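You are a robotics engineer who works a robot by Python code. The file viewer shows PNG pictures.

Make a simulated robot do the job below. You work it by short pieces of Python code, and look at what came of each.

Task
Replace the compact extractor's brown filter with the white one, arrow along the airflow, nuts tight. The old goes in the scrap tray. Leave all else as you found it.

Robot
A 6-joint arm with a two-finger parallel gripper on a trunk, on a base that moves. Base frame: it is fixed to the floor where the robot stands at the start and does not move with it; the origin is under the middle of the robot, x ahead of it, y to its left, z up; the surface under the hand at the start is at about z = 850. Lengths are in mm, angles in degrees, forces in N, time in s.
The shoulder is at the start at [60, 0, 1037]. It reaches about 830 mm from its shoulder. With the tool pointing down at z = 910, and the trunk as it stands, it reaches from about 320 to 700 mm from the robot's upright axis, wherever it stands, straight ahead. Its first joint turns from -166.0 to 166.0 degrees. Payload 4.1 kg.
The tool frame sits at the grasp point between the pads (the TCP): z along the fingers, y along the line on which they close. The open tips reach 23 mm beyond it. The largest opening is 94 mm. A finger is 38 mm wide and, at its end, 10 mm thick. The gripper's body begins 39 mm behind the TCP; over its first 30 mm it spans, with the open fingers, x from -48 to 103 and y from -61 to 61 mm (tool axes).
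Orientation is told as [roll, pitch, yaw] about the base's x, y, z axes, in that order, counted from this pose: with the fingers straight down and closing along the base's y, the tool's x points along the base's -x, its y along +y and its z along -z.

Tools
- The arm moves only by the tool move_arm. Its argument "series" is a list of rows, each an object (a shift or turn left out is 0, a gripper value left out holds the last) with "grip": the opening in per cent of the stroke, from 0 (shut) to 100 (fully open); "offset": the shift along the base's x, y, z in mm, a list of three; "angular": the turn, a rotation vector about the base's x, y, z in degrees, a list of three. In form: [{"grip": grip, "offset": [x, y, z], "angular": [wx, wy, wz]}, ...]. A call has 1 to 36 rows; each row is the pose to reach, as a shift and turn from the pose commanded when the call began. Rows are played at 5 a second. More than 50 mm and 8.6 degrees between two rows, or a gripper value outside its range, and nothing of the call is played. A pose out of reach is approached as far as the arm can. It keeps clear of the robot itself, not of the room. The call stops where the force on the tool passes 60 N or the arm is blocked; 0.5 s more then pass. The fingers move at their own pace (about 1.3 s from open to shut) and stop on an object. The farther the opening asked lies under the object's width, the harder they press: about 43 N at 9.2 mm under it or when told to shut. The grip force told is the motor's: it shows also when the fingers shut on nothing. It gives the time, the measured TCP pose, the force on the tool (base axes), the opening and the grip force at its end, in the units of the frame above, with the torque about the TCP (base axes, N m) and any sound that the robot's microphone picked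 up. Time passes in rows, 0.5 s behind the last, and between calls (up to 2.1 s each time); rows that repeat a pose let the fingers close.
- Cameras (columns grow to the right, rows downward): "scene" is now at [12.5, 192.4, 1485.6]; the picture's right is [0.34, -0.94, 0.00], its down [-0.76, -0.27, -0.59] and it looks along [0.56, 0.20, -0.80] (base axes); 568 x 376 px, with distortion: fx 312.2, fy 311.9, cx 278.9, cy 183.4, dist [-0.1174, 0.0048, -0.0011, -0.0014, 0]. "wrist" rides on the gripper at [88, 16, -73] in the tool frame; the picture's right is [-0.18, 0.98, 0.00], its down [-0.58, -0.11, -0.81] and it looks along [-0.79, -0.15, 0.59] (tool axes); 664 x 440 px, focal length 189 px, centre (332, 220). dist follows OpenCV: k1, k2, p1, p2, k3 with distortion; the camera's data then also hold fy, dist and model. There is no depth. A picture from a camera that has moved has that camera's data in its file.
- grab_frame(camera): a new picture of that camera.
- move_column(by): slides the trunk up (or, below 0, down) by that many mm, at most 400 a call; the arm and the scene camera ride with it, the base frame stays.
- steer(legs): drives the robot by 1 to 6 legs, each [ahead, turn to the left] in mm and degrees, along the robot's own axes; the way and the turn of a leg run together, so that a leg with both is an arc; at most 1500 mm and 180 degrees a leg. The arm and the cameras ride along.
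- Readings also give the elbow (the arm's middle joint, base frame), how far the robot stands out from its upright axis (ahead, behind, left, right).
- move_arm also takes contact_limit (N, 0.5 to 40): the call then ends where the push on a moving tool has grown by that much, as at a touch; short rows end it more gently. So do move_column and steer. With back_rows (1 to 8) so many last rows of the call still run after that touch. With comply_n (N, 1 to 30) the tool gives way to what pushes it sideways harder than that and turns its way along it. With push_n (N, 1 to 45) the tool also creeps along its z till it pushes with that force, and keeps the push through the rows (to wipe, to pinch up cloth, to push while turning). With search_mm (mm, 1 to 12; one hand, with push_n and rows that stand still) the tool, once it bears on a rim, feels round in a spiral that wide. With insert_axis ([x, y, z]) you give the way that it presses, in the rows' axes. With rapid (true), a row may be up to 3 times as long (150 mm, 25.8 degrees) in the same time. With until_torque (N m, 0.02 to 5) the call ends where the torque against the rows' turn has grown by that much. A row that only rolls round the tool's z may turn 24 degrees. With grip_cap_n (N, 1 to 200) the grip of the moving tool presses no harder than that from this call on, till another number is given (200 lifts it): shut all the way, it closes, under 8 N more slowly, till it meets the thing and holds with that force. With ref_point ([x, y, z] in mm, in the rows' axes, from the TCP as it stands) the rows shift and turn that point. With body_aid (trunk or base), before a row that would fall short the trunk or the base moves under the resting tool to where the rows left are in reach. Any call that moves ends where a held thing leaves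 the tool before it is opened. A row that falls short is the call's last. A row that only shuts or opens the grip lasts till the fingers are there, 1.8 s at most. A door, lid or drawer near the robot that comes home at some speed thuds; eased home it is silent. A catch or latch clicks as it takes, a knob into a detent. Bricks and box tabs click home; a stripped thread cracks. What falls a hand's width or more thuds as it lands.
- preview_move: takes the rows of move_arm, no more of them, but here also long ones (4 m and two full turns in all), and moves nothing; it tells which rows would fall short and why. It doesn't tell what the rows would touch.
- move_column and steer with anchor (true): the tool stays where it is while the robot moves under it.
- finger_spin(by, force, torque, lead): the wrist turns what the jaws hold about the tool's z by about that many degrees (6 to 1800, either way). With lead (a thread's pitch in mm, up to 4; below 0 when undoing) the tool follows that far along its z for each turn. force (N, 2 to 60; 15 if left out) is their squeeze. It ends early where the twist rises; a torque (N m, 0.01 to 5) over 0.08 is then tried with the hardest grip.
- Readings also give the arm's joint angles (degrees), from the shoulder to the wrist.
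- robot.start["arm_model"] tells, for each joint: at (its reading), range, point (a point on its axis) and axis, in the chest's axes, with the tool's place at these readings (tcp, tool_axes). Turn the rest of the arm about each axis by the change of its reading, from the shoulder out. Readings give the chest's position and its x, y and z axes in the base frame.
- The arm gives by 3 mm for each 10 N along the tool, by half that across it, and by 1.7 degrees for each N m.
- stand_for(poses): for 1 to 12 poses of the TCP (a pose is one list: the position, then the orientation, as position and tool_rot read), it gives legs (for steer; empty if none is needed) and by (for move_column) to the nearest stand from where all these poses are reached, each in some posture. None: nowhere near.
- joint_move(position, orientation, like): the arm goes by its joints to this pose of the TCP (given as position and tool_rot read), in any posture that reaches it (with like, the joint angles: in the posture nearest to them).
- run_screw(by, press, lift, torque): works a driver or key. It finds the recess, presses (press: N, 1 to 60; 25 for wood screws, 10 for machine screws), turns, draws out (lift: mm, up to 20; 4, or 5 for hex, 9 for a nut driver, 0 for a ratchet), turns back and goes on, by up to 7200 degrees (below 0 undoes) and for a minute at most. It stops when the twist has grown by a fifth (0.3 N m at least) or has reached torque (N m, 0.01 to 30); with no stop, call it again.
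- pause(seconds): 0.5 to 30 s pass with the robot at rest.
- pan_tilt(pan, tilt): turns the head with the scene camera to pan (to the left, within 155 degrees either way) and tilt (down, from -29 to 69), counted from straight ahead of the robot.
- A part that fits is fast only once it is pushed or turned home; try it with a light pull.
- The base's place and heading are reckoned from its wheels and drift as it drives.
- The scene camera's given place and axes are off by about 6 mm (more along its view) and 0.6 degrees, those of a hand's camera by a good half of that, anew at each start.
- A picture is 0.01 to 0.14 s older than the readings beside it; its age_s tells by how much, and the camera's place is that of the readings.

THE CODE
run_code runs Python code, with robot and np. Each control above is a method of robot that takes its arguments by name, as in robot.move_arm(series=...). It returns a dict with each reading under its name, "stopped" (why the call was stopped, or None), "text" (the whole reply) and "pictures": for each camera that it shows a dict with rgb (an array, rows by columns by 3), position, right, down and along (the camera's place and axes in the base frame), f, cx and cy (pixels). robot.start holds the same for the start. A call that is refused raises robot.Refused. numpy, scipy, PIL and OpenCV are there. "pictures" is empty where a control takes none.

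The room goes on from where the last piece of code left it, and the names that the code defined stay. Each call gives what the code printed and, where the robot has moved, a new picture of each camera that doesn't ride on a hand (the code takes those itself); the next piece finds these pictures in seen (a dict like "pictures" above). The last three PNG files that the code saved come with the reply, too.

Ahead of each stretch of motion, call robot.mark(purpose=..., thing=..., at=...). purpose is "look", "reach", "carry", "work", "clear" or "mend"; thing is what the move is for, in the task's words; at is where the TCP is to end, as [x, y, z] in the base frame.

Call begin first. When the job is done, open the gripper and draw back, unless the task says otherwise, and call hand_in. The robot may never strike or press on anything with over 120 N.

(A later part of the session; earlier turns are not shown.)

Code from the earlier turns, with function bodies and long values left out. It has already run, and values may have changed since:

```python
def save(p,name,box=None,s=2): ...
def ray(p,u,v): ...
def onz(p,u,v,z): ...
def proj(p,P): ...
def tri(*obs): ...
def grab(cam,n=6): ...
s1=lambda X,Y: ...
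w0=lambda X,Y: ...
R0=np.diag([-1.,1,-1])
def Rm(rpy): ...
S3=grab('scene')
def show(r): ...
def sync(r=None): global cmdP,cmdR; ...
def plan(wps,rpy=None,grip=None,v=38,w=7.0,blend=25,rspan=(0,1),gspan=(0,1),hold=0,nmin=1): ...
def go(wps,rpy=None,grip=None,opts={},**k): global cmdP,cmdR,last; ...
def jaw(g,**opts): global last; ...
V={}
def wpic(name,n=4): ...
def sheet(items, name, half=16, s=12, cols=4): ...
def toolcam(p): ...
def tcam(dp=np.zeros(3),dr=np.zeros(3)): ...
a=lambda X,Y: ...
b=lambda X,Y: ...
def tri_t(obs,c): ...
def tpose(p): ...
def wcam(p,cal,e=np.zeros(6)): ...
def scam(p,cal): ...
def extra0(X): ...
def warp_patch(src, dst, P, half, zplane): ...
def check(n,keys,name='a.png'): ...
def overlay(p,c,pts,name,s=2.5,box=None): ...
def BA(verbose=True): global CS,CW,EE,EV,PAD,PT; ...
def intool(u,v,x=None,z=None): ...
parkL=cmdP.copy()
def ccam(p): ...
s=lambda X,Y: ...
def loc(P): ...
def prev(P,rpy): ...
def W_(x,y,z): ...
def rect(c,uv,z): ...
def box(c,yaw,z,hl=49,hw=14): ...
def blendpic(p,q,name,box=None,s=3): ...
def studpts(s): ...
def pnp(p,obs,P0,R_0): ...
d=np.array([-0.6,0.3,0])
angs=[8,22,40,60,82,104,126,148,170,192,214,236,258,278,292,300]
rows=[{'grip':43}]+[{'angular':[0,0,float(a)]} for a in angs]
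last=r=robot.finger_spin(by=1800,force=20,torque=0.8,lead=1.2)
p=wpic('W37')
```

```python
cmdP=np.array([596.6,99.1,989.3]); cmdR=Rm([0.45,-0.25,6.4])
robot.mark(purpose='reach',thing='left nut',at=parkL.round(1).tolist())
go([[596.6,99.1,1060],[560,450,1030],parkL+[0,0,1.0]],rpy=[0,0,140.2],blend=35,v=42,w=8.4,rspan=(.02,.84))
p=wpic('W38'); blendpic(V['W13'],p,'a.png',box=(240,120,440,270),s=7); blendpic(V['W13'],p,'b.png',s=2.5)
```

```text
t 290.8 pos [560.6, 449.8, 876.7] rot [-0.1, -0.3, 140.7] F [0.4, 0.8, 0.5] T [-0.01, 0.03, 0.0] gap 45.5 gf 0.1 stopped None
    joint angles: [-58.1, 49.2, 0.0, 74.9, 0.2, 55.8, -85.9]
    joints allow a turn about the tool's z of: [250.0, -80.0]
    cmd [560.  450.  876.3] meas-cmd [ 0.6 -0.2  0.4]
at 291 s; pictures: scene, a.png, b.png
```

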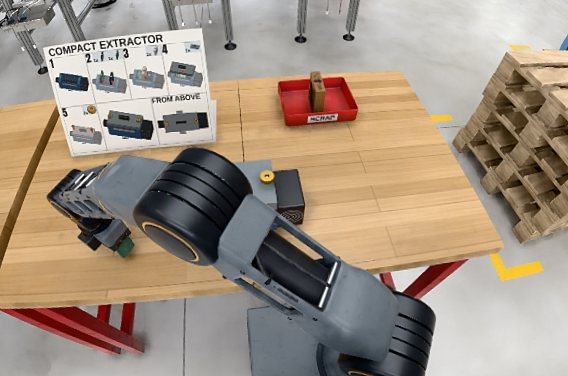

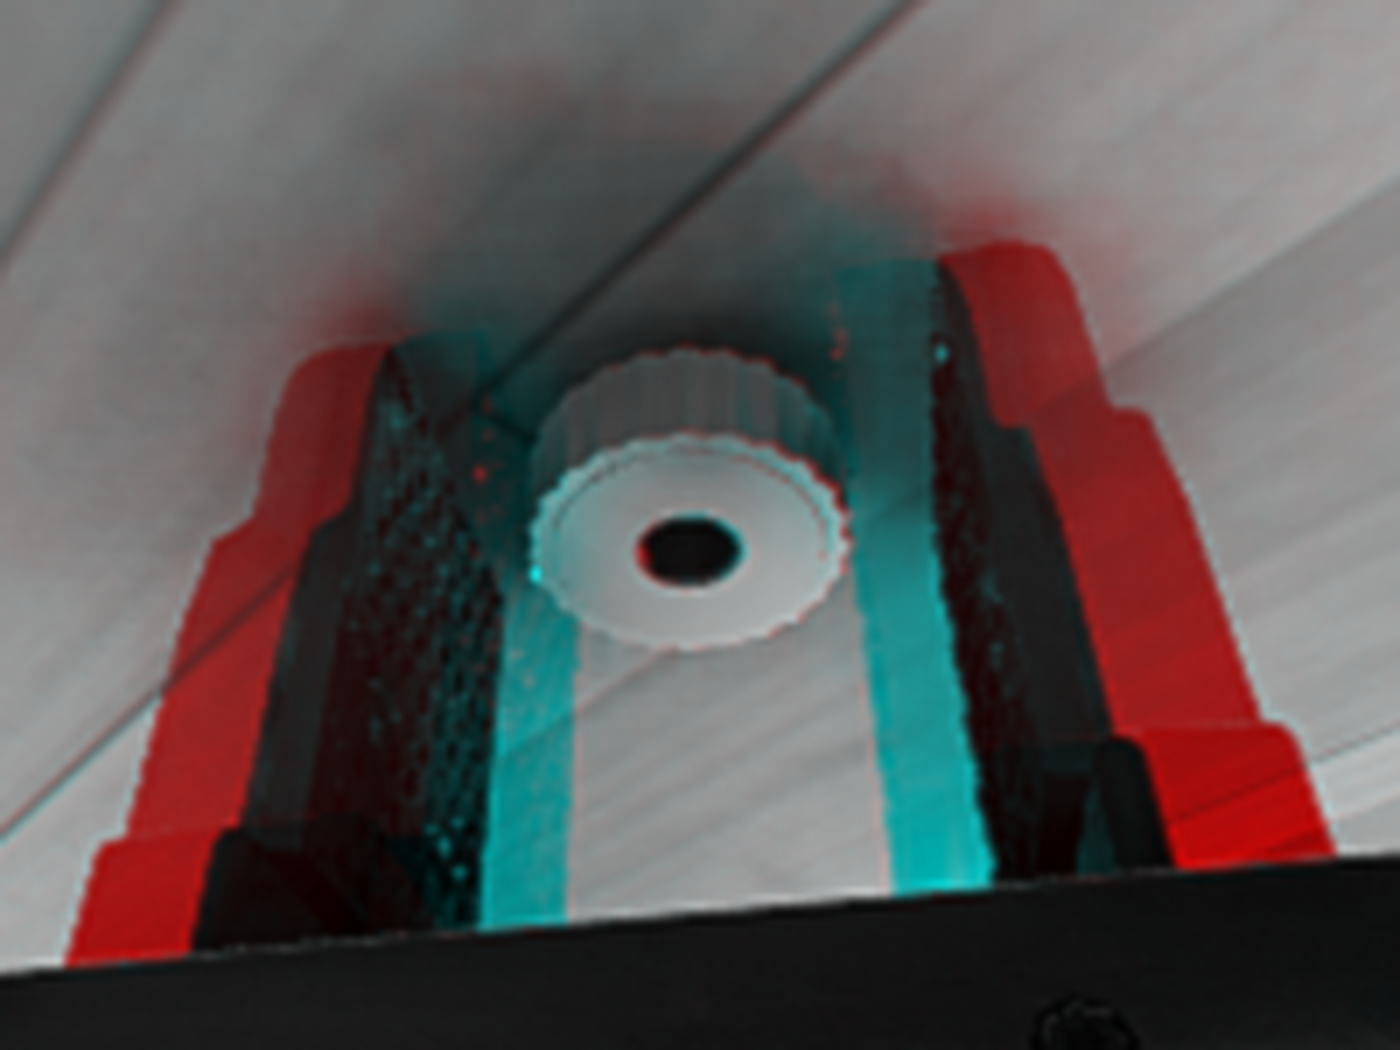

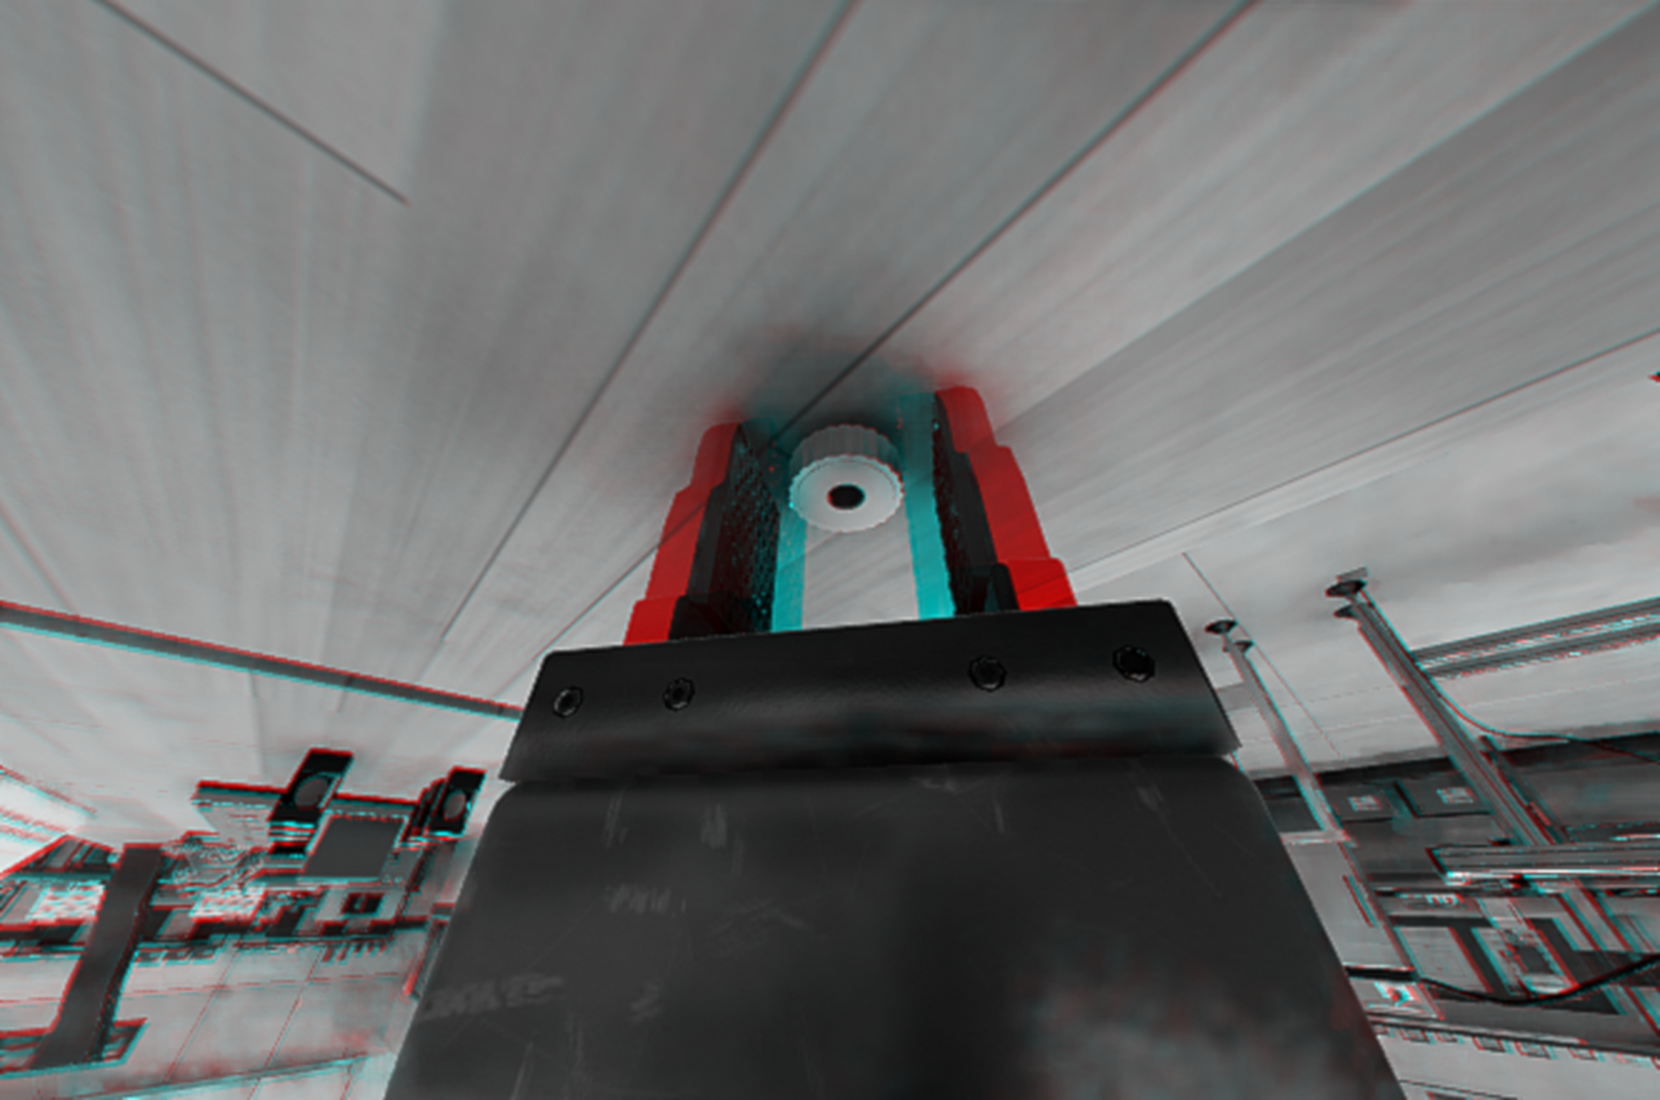

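```python
jaw(0)
cmdP=cmdP+[0,0,-0.7]
sL=np.array([609.3,295.4,978.])
robot.mark(purpose='carry',thing='left nut',at=[609.3,295.4,998])
go([[560,450,1030],[sL[0],sL[1],1048],[sL[0],sL[1],1011]],rpy=[0,0.1,186.5],blend=28,v=40,w=8.3,rspan=(.1,.9))
p=wpic('W39'); C39=ccam(p)
overlay(p,C39,studpts(sL),'a.png',s=14,box=(295,135,385,225)); overlay(p,C39,PT,'b.png')
```

```text
t 291.8 pos [560.5, 450.0, 876.4] rot [-0.1, -0.2, 140.7] F [-0.3, 0.7, 0.0] T [-0.02, 0.04, -0.02] gap 29.3 gf 42.9 stopped None
    mean force: [-0.02, -0.21, 0.2]
    joint angles: [-58.2, 49.3, 0.0, 74.8, 0.2, 55.9, -85.8]
    joints allow a turn about the tool's z of: [250.0, -80.0]
t 294.4 pos [610.5, 296.5, 1012.7] rot [0.3, -0.1, -173.2] F [0.3, 0.1, -0.2] T [-0.01, 0.02, -0.03] gap 29.3 gf 43.2 stopped None
    joint angles: [-42.5, 24.4, 0.0, 91.9, -0.1, 64.0, -147.4]
    joints allow a turn about the tool's z of: [320.0, -20.0]
    cmd [ 609.3  295.4 1011. ] meas-cmd [1.2 1.1 1.7]
at 294 s; pictures: scene, a.png, b.png
```

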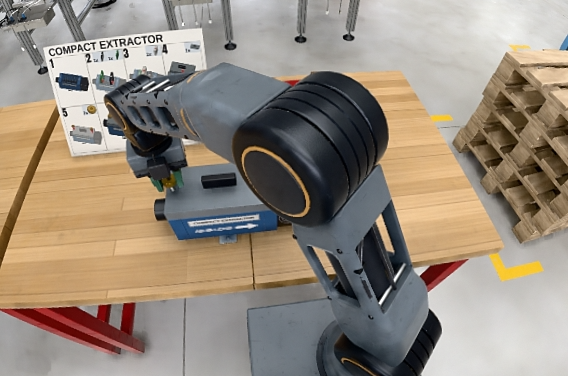

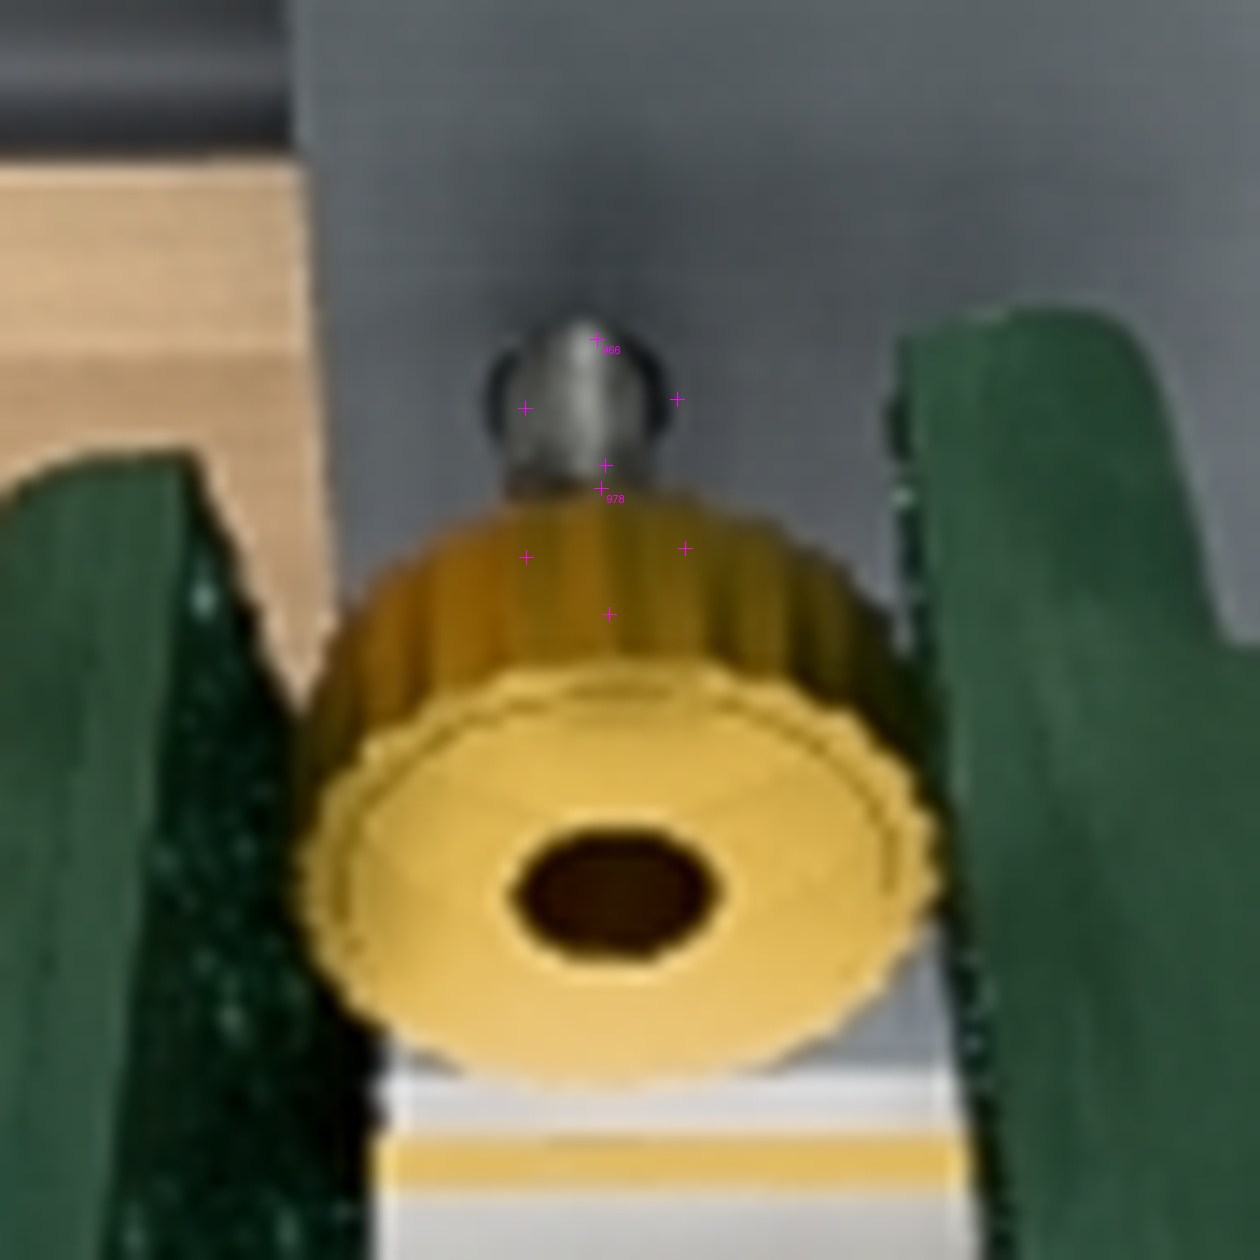

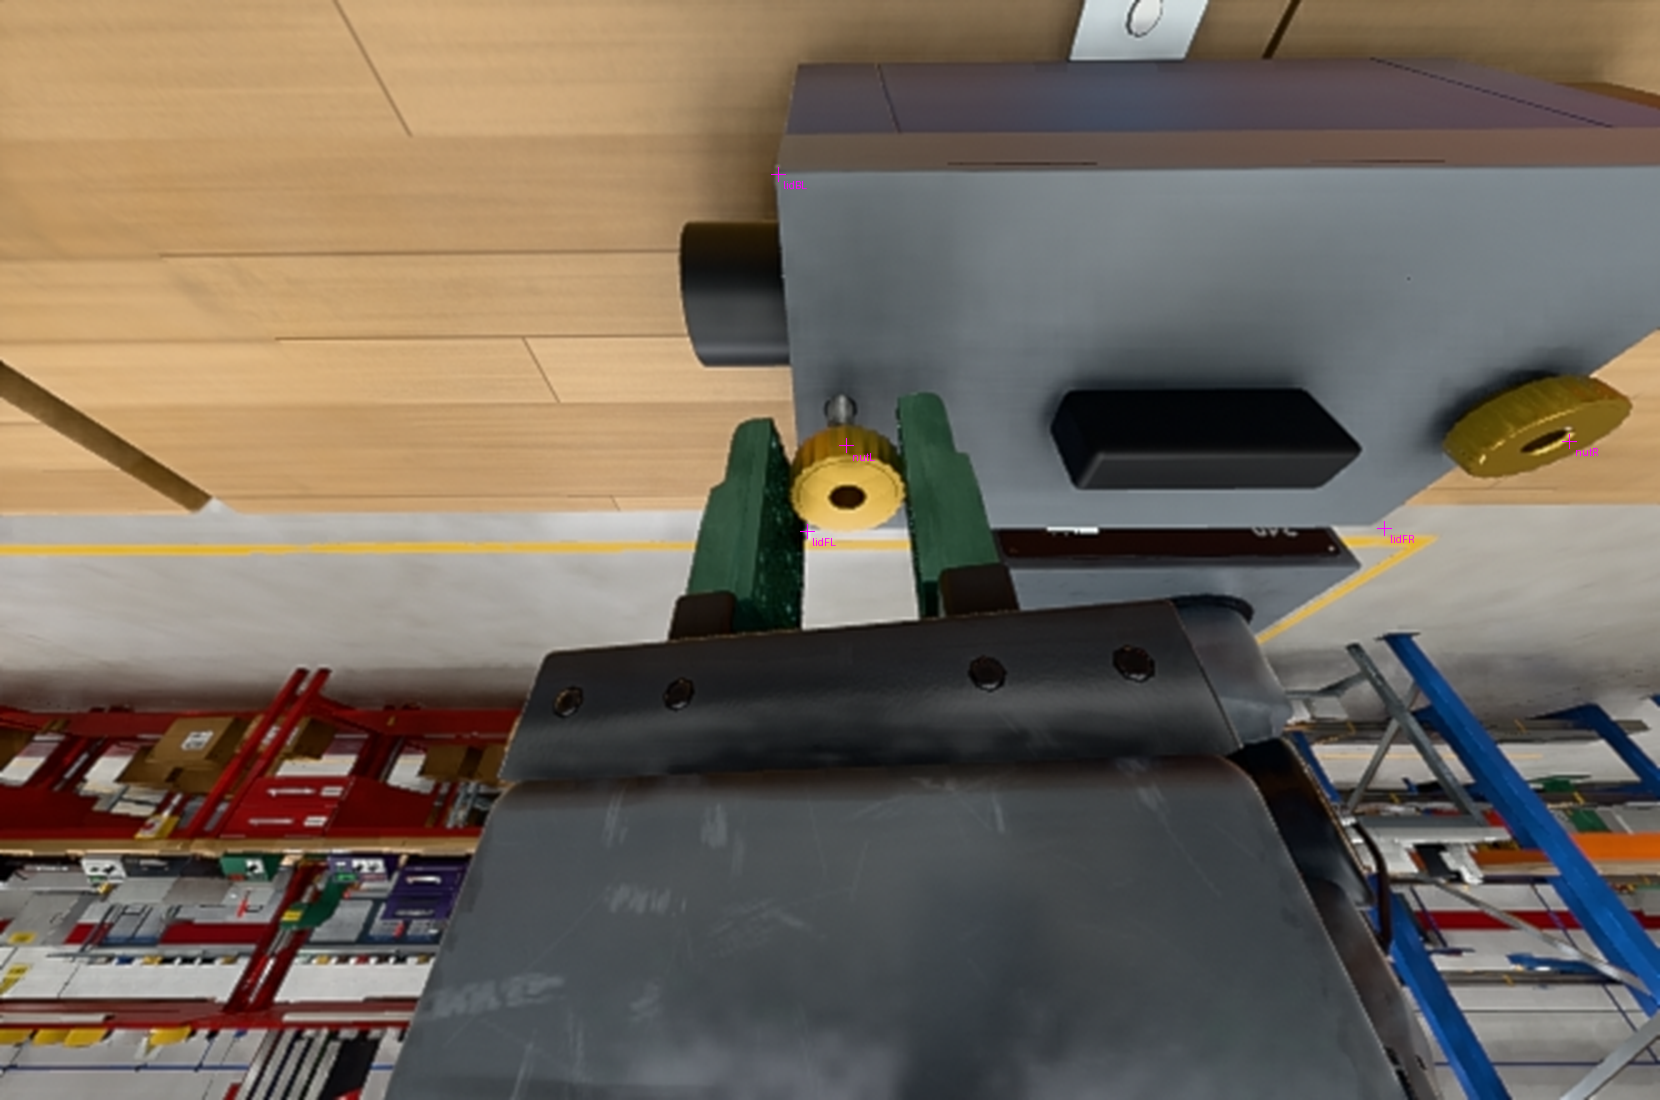

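```python
qs=intool(295+578/14,135+392/14,z=1012-966); qn=intool(295+615/14,135+894/14,z=9.8); print(qs,qn)
d=cmdR.apply(R0@np.r_[(qs-qn)[:2],0]); xy=(cmdP+d)[:2]; print(xy)
r=go([np.r_[xy,1007.5],np.r_[xy,991]],v=2.5,blend=1.5,opts=dict(contact_limit=4))
p=wpic('W40'); save(p,'a.png',box=(240,120,440,270),s=8)
```

```text
[ 0.16 -1.2  46.  ] [-0.14 -0.02  9.8 ]
[609.47 296.61]
t 296.8 pos [608.5, 297.5, 997.2] rot [0.2, -0.1, -173.2] F [-0.9, -0.1, 0.1] T [0.02, -0.04, 0.04] gap 29.3 gf 42.6 stopped stopped in row 9: the force on the tool changed by as much as was asked; the commanded pose now lies on the row's line, as far along as the tool got
    joint angles: [-42.7, 25.4, 0.0, 93.0, 0.0, 61.9, -147.3]
    joints allow a turn about the tool's z of: [320.0, -20.0]
    stopped in row 9: the force on the tool changed by as much as was asked; the commanded pose now lies on the row's line, as far along as the tool got
    cmd [608.5 297.5 997.2] meas-cmd [0. 0. 0.]
at 297 s; pictures: scene, a.png
```

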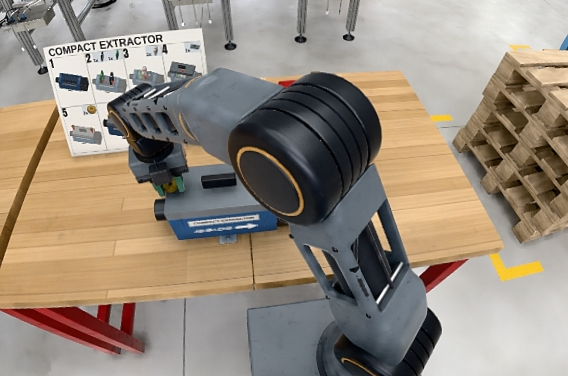

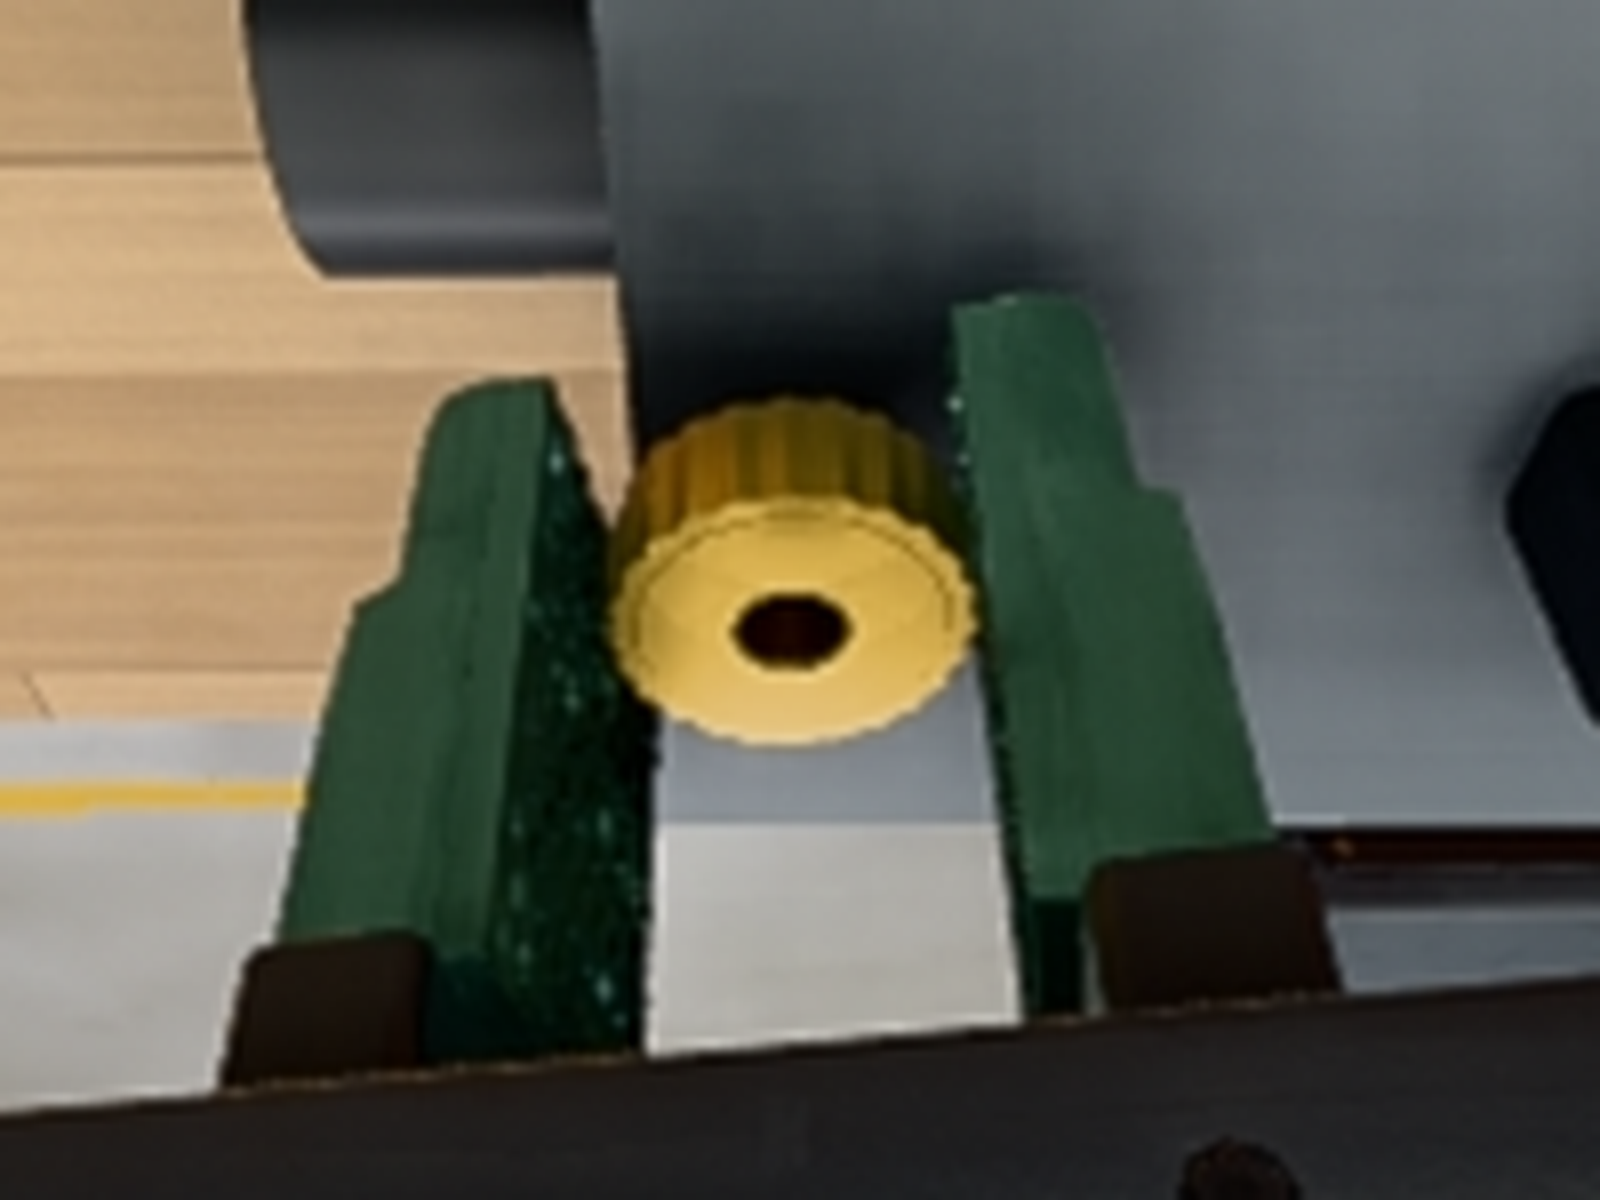

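```python
robot.mark(purpose='work',thing='left nut',at=[609.3,295.4,991.5])
last=r=robot.move_arm(series=[{'angular':[0,0,-float(a)]} for a in angs],push_n=4,until_torque=0.3); show(r); sync()
if not r['stopped']:
    rows=[{'grip':43,'offset':[0,0,1.5]}]+[{'angular':[0,0,float(a)],'offset':[0,0,1.5]} for a in angs]
    last=r=robot.move_arm(series=rows); show(r); sync()
    p=wpic('W41'); save(p,'a.png',box=(240,120,440,270),s=6)
    last=r=robot.finger_spin(by=1800,force=20,torque=0.8,lead=1.2); show(r); sync()
    p=wpic('W42'); save(p,'b.png',box=(240,120,440,270),s=7); overlay(p,wcam(p,CW),PT,'c.png')
```

```text
t 300.5 pos [608.5, 297.8, 997.5] rot [0.0, 0.0, -113.0] F [-2.7, 3.8, 2.0] T [-0.04, -0.03, 0.01] gap 29.3 gf 43.2 stopped None
    joint angles: [-42.7, 25.3, 0.0, 93.4, -0.1, 61.3, 152.7]
    joints allow a turn about the tool's z of: [20.0, -320.0]
t 304.2 pos [610.0, 297.3, 997.1] rot [0.3, -0.1, -173.0] F [-0.4, -0.5, -0.3] T [-0.02, -0.02, 0.0] gap 40.9 gf 0.0 stopped None
    joint angles: [-42.7, 25.5, 0.0, 93.1, -0.1, 61.5, -147.4]
    joints allow a turn about the tool's z of: [320.0, -20.0]
t 363.1 pos [608.4, 297.4, 990.9] rot [0.0, -0.1, 42.0] F [0.3, 0.3, 0.2] T [-0.01, -0.02, 0.01] gap 45.7 gf 0.0 stopped it turns too hard, or the strokes slip, at about 0.61 N m
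    mean force: [0.01, -0.17, 0.13]
    joint angles: [-42.8, 25.7, 0.0, 93.6, -0.1, 60.7, -2.3]
    fingers rolled: 1214.0
    strokes: 10
    stopped: it turns too hard, or the strokes slip, at about 0.61 N m
at 363 s; pictures: scene, a.png, b.png, c.png
```

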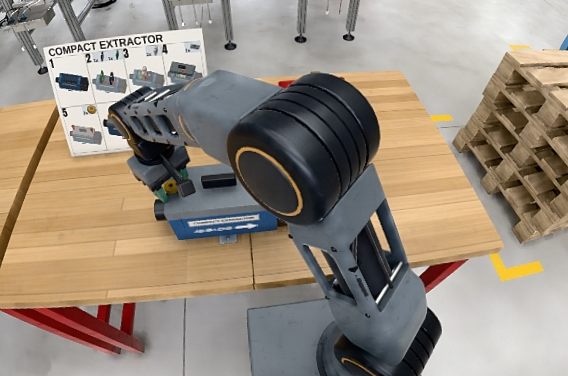

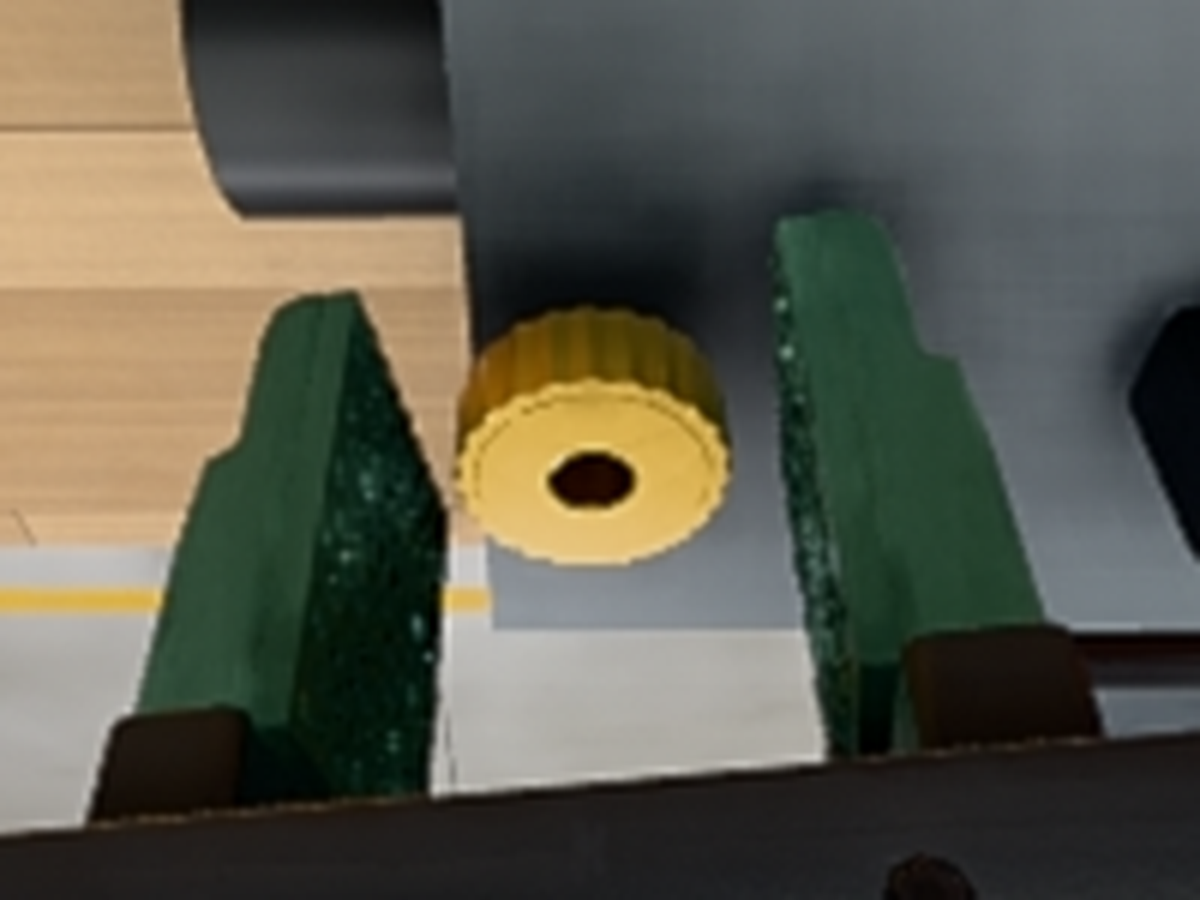

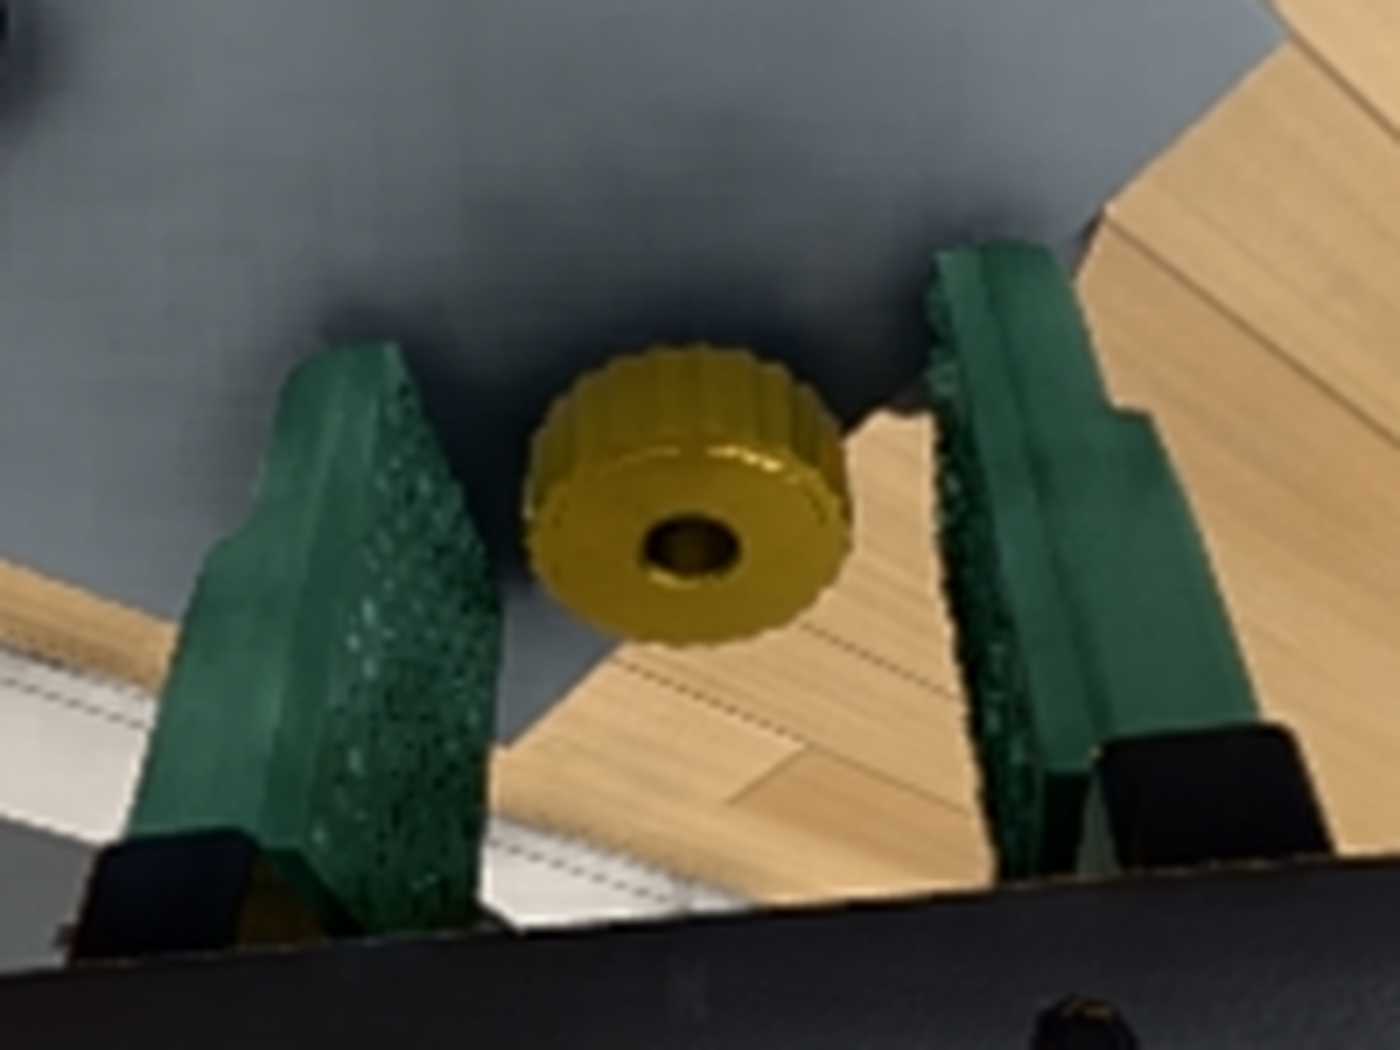

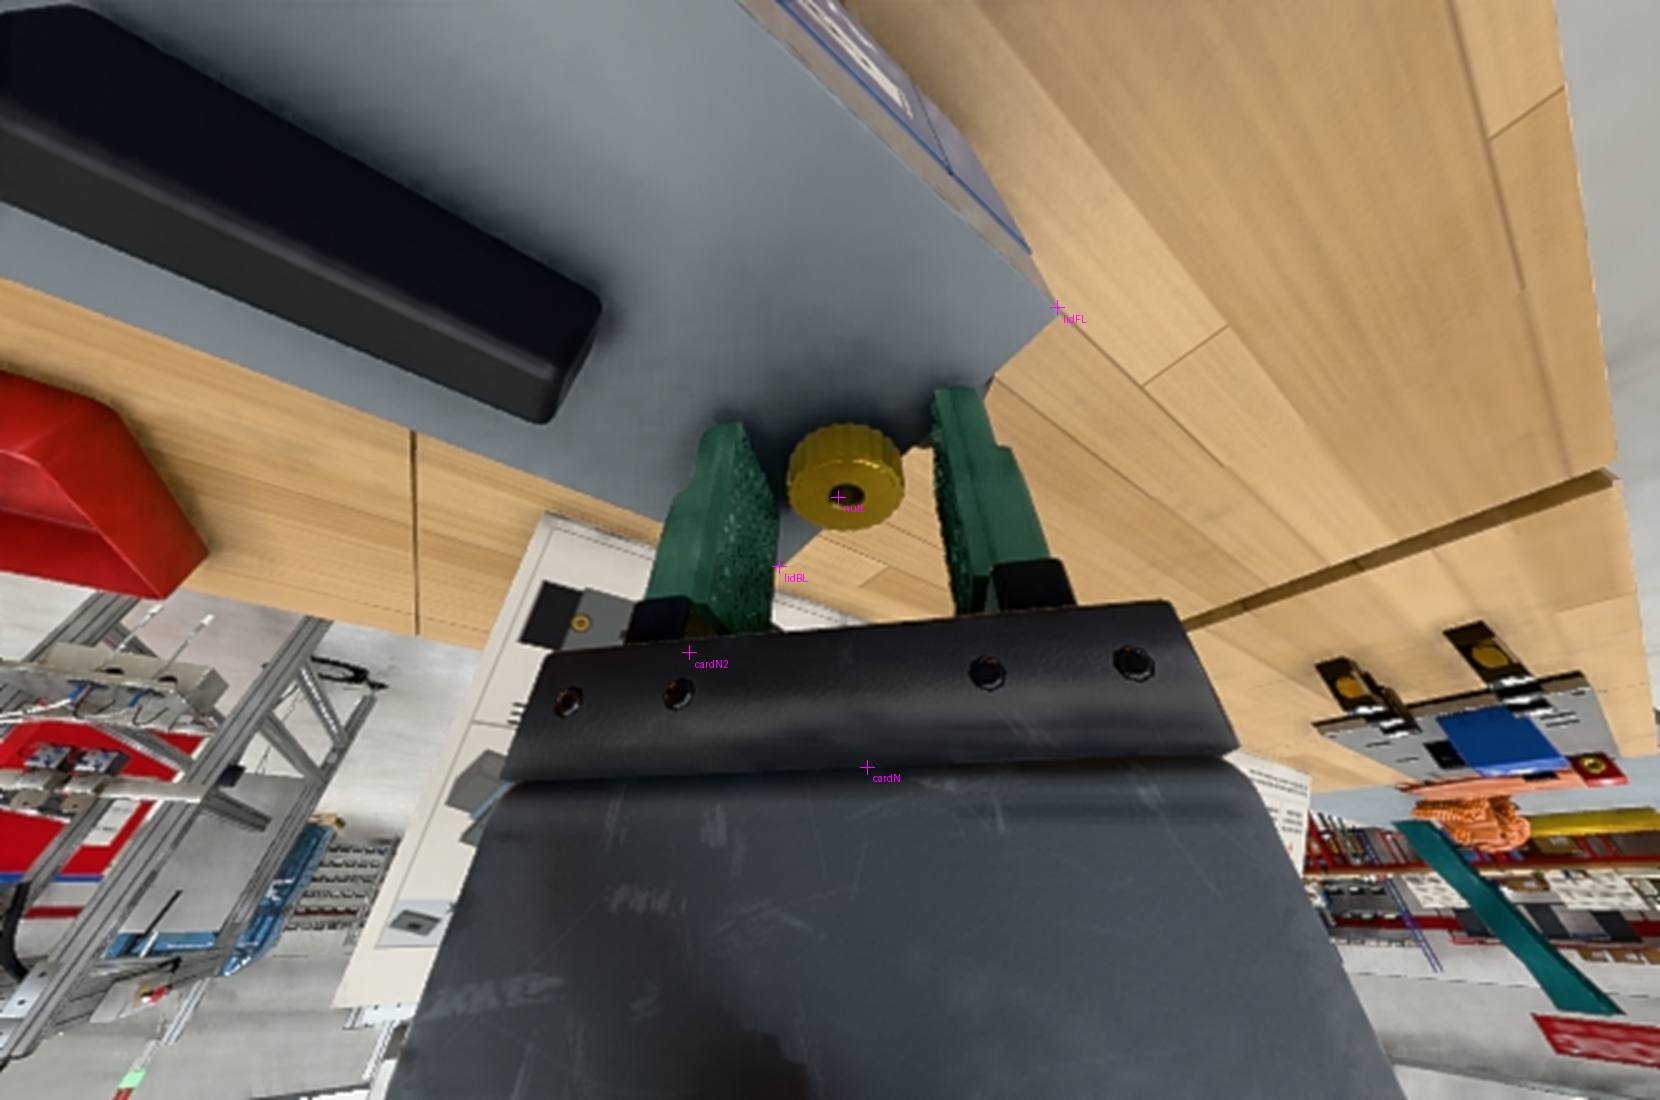

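```python
cmdP=np.array([609.3,295.5,991.3]); cmdR=Rm([0,-0.1,41.8])
robot.mark(purpose='clear',thing='compact extractor',at=[545,40,1125])
go([[609.3,295.5,1085],[545,40,1125]],rpy=[0,0,-3.3],grip=100,gspan=(.15,1),blend=45,v=42,rspan=(.1,1))
p=wpic('W43'); C43=ccam(p); keys=('lidFR','lidBR','lidBL','lidFL','plankT','nutR','nutL')
overlay(p,C43,{k:PT[k] for k in keys},'a.png'); sheet([(k,p,*proj(C43,PT[k])) for k in keys],'b.png',half=12,s=14)
S10=grab('scene'); blendpic(S3,S10,'c.png',box=(145,145,315,250),s=8)
```

```text
t 365.8 pos [544.2, 40.3, 1125.4] rot [-0.2, 0.0, -3.4] F [0.1, -0.2, 0.2] T [0.0, -0.03, -0.02] gap 93.9 gf 0.0 stopped None
    joint angles: [-12.3, -11.6, 0.0, 115.7, -0.2, 75.9, 12.7]
    joints allow a turn about the tool's z of: [160.0, -180.0]
    cmd [ 545.   40. 1125.] meas-cmd [-0.8  0.3  0.4]
at 366 s; pictures: scene, a.png, b.png, c.png
```

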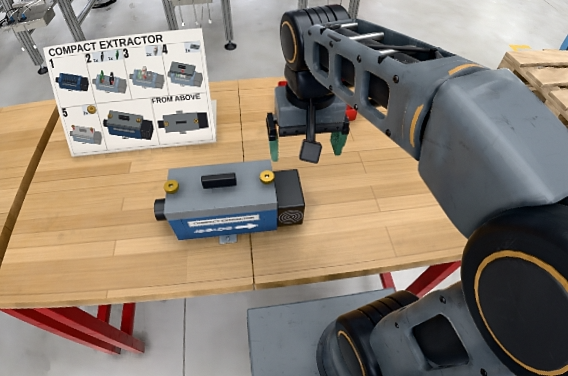

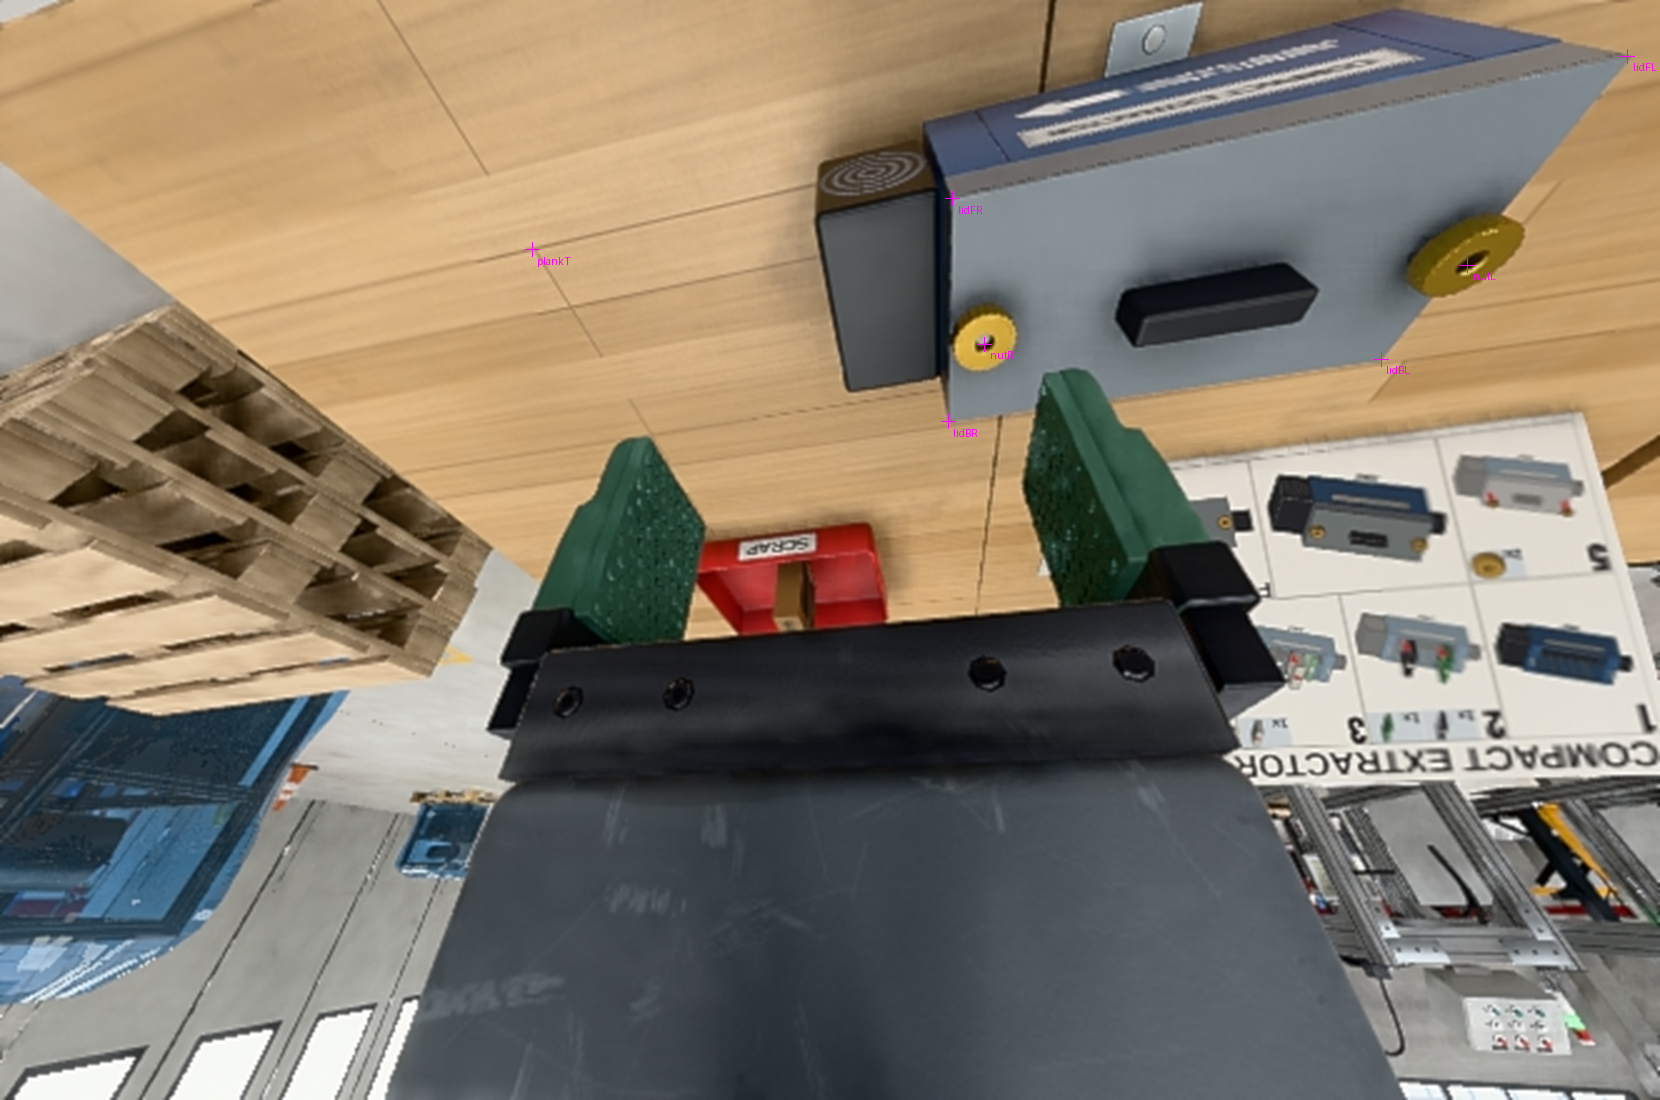

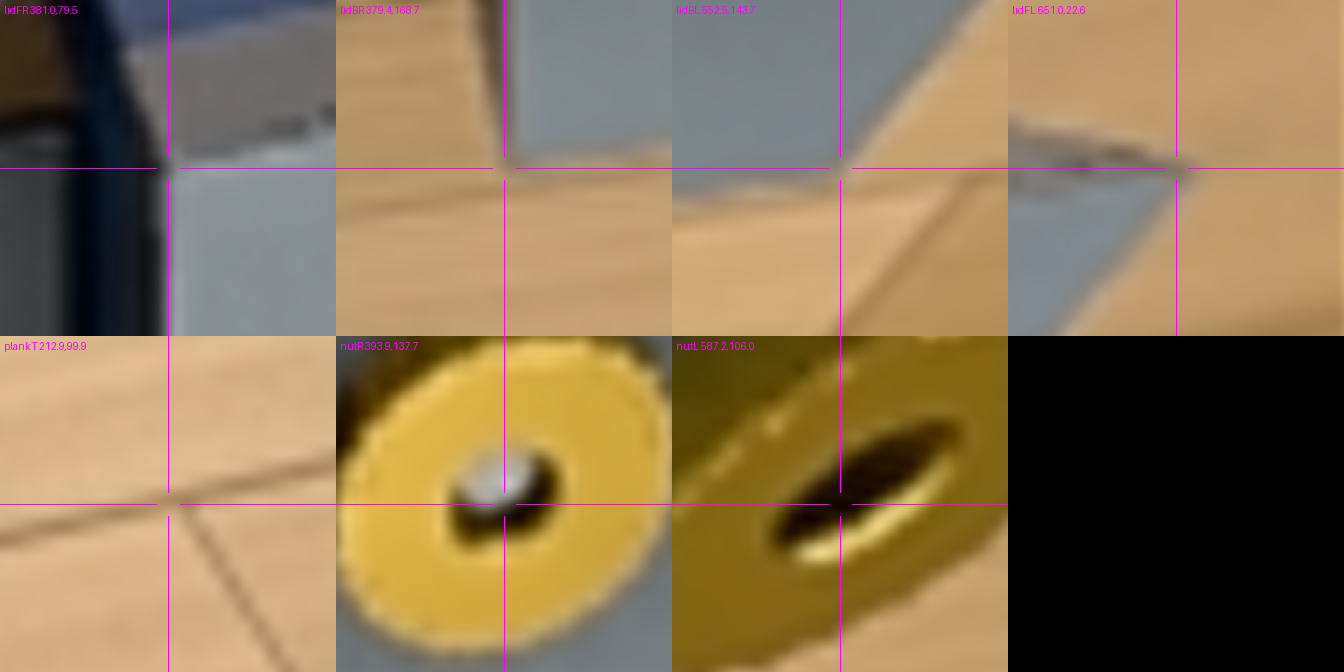

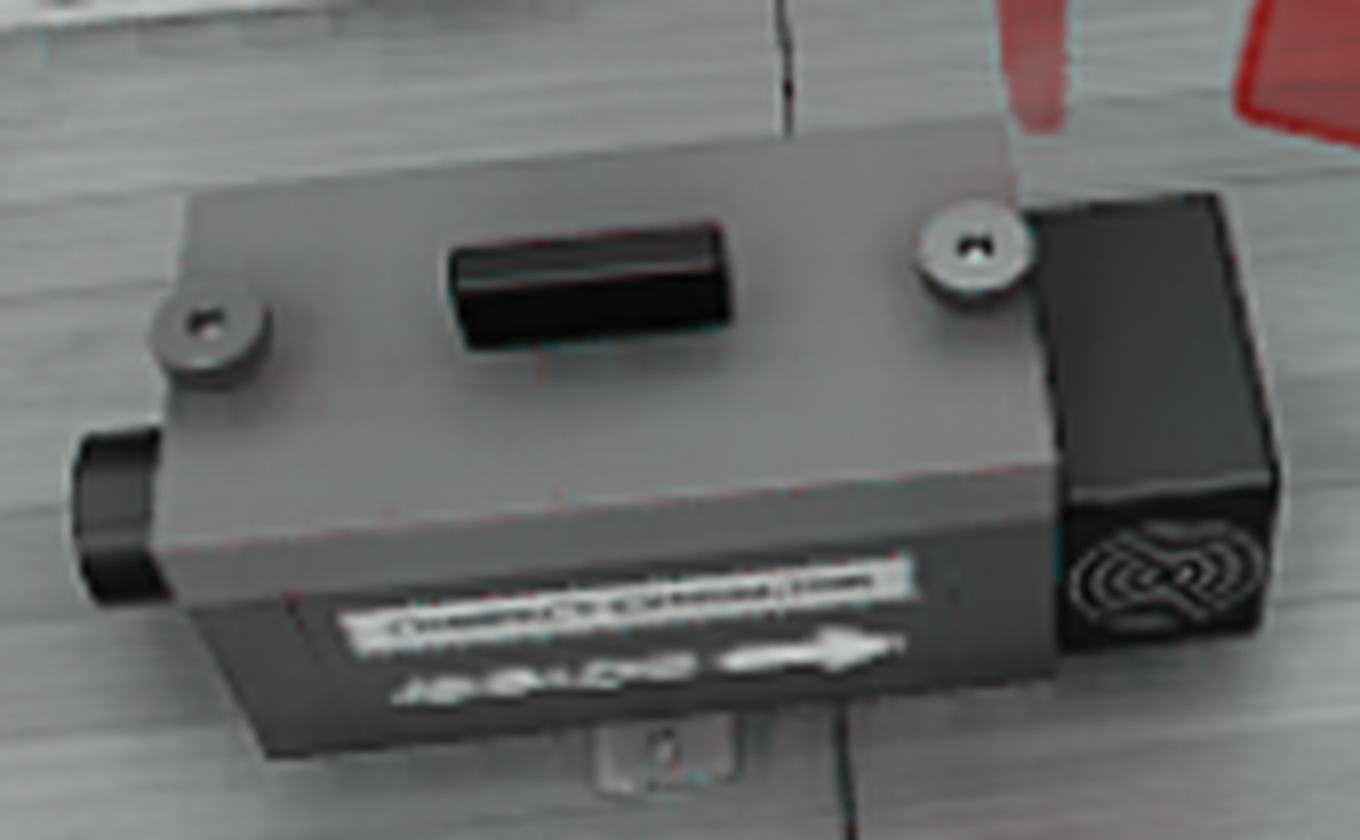

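Request:
hand_in()

```text
Handed in.
```

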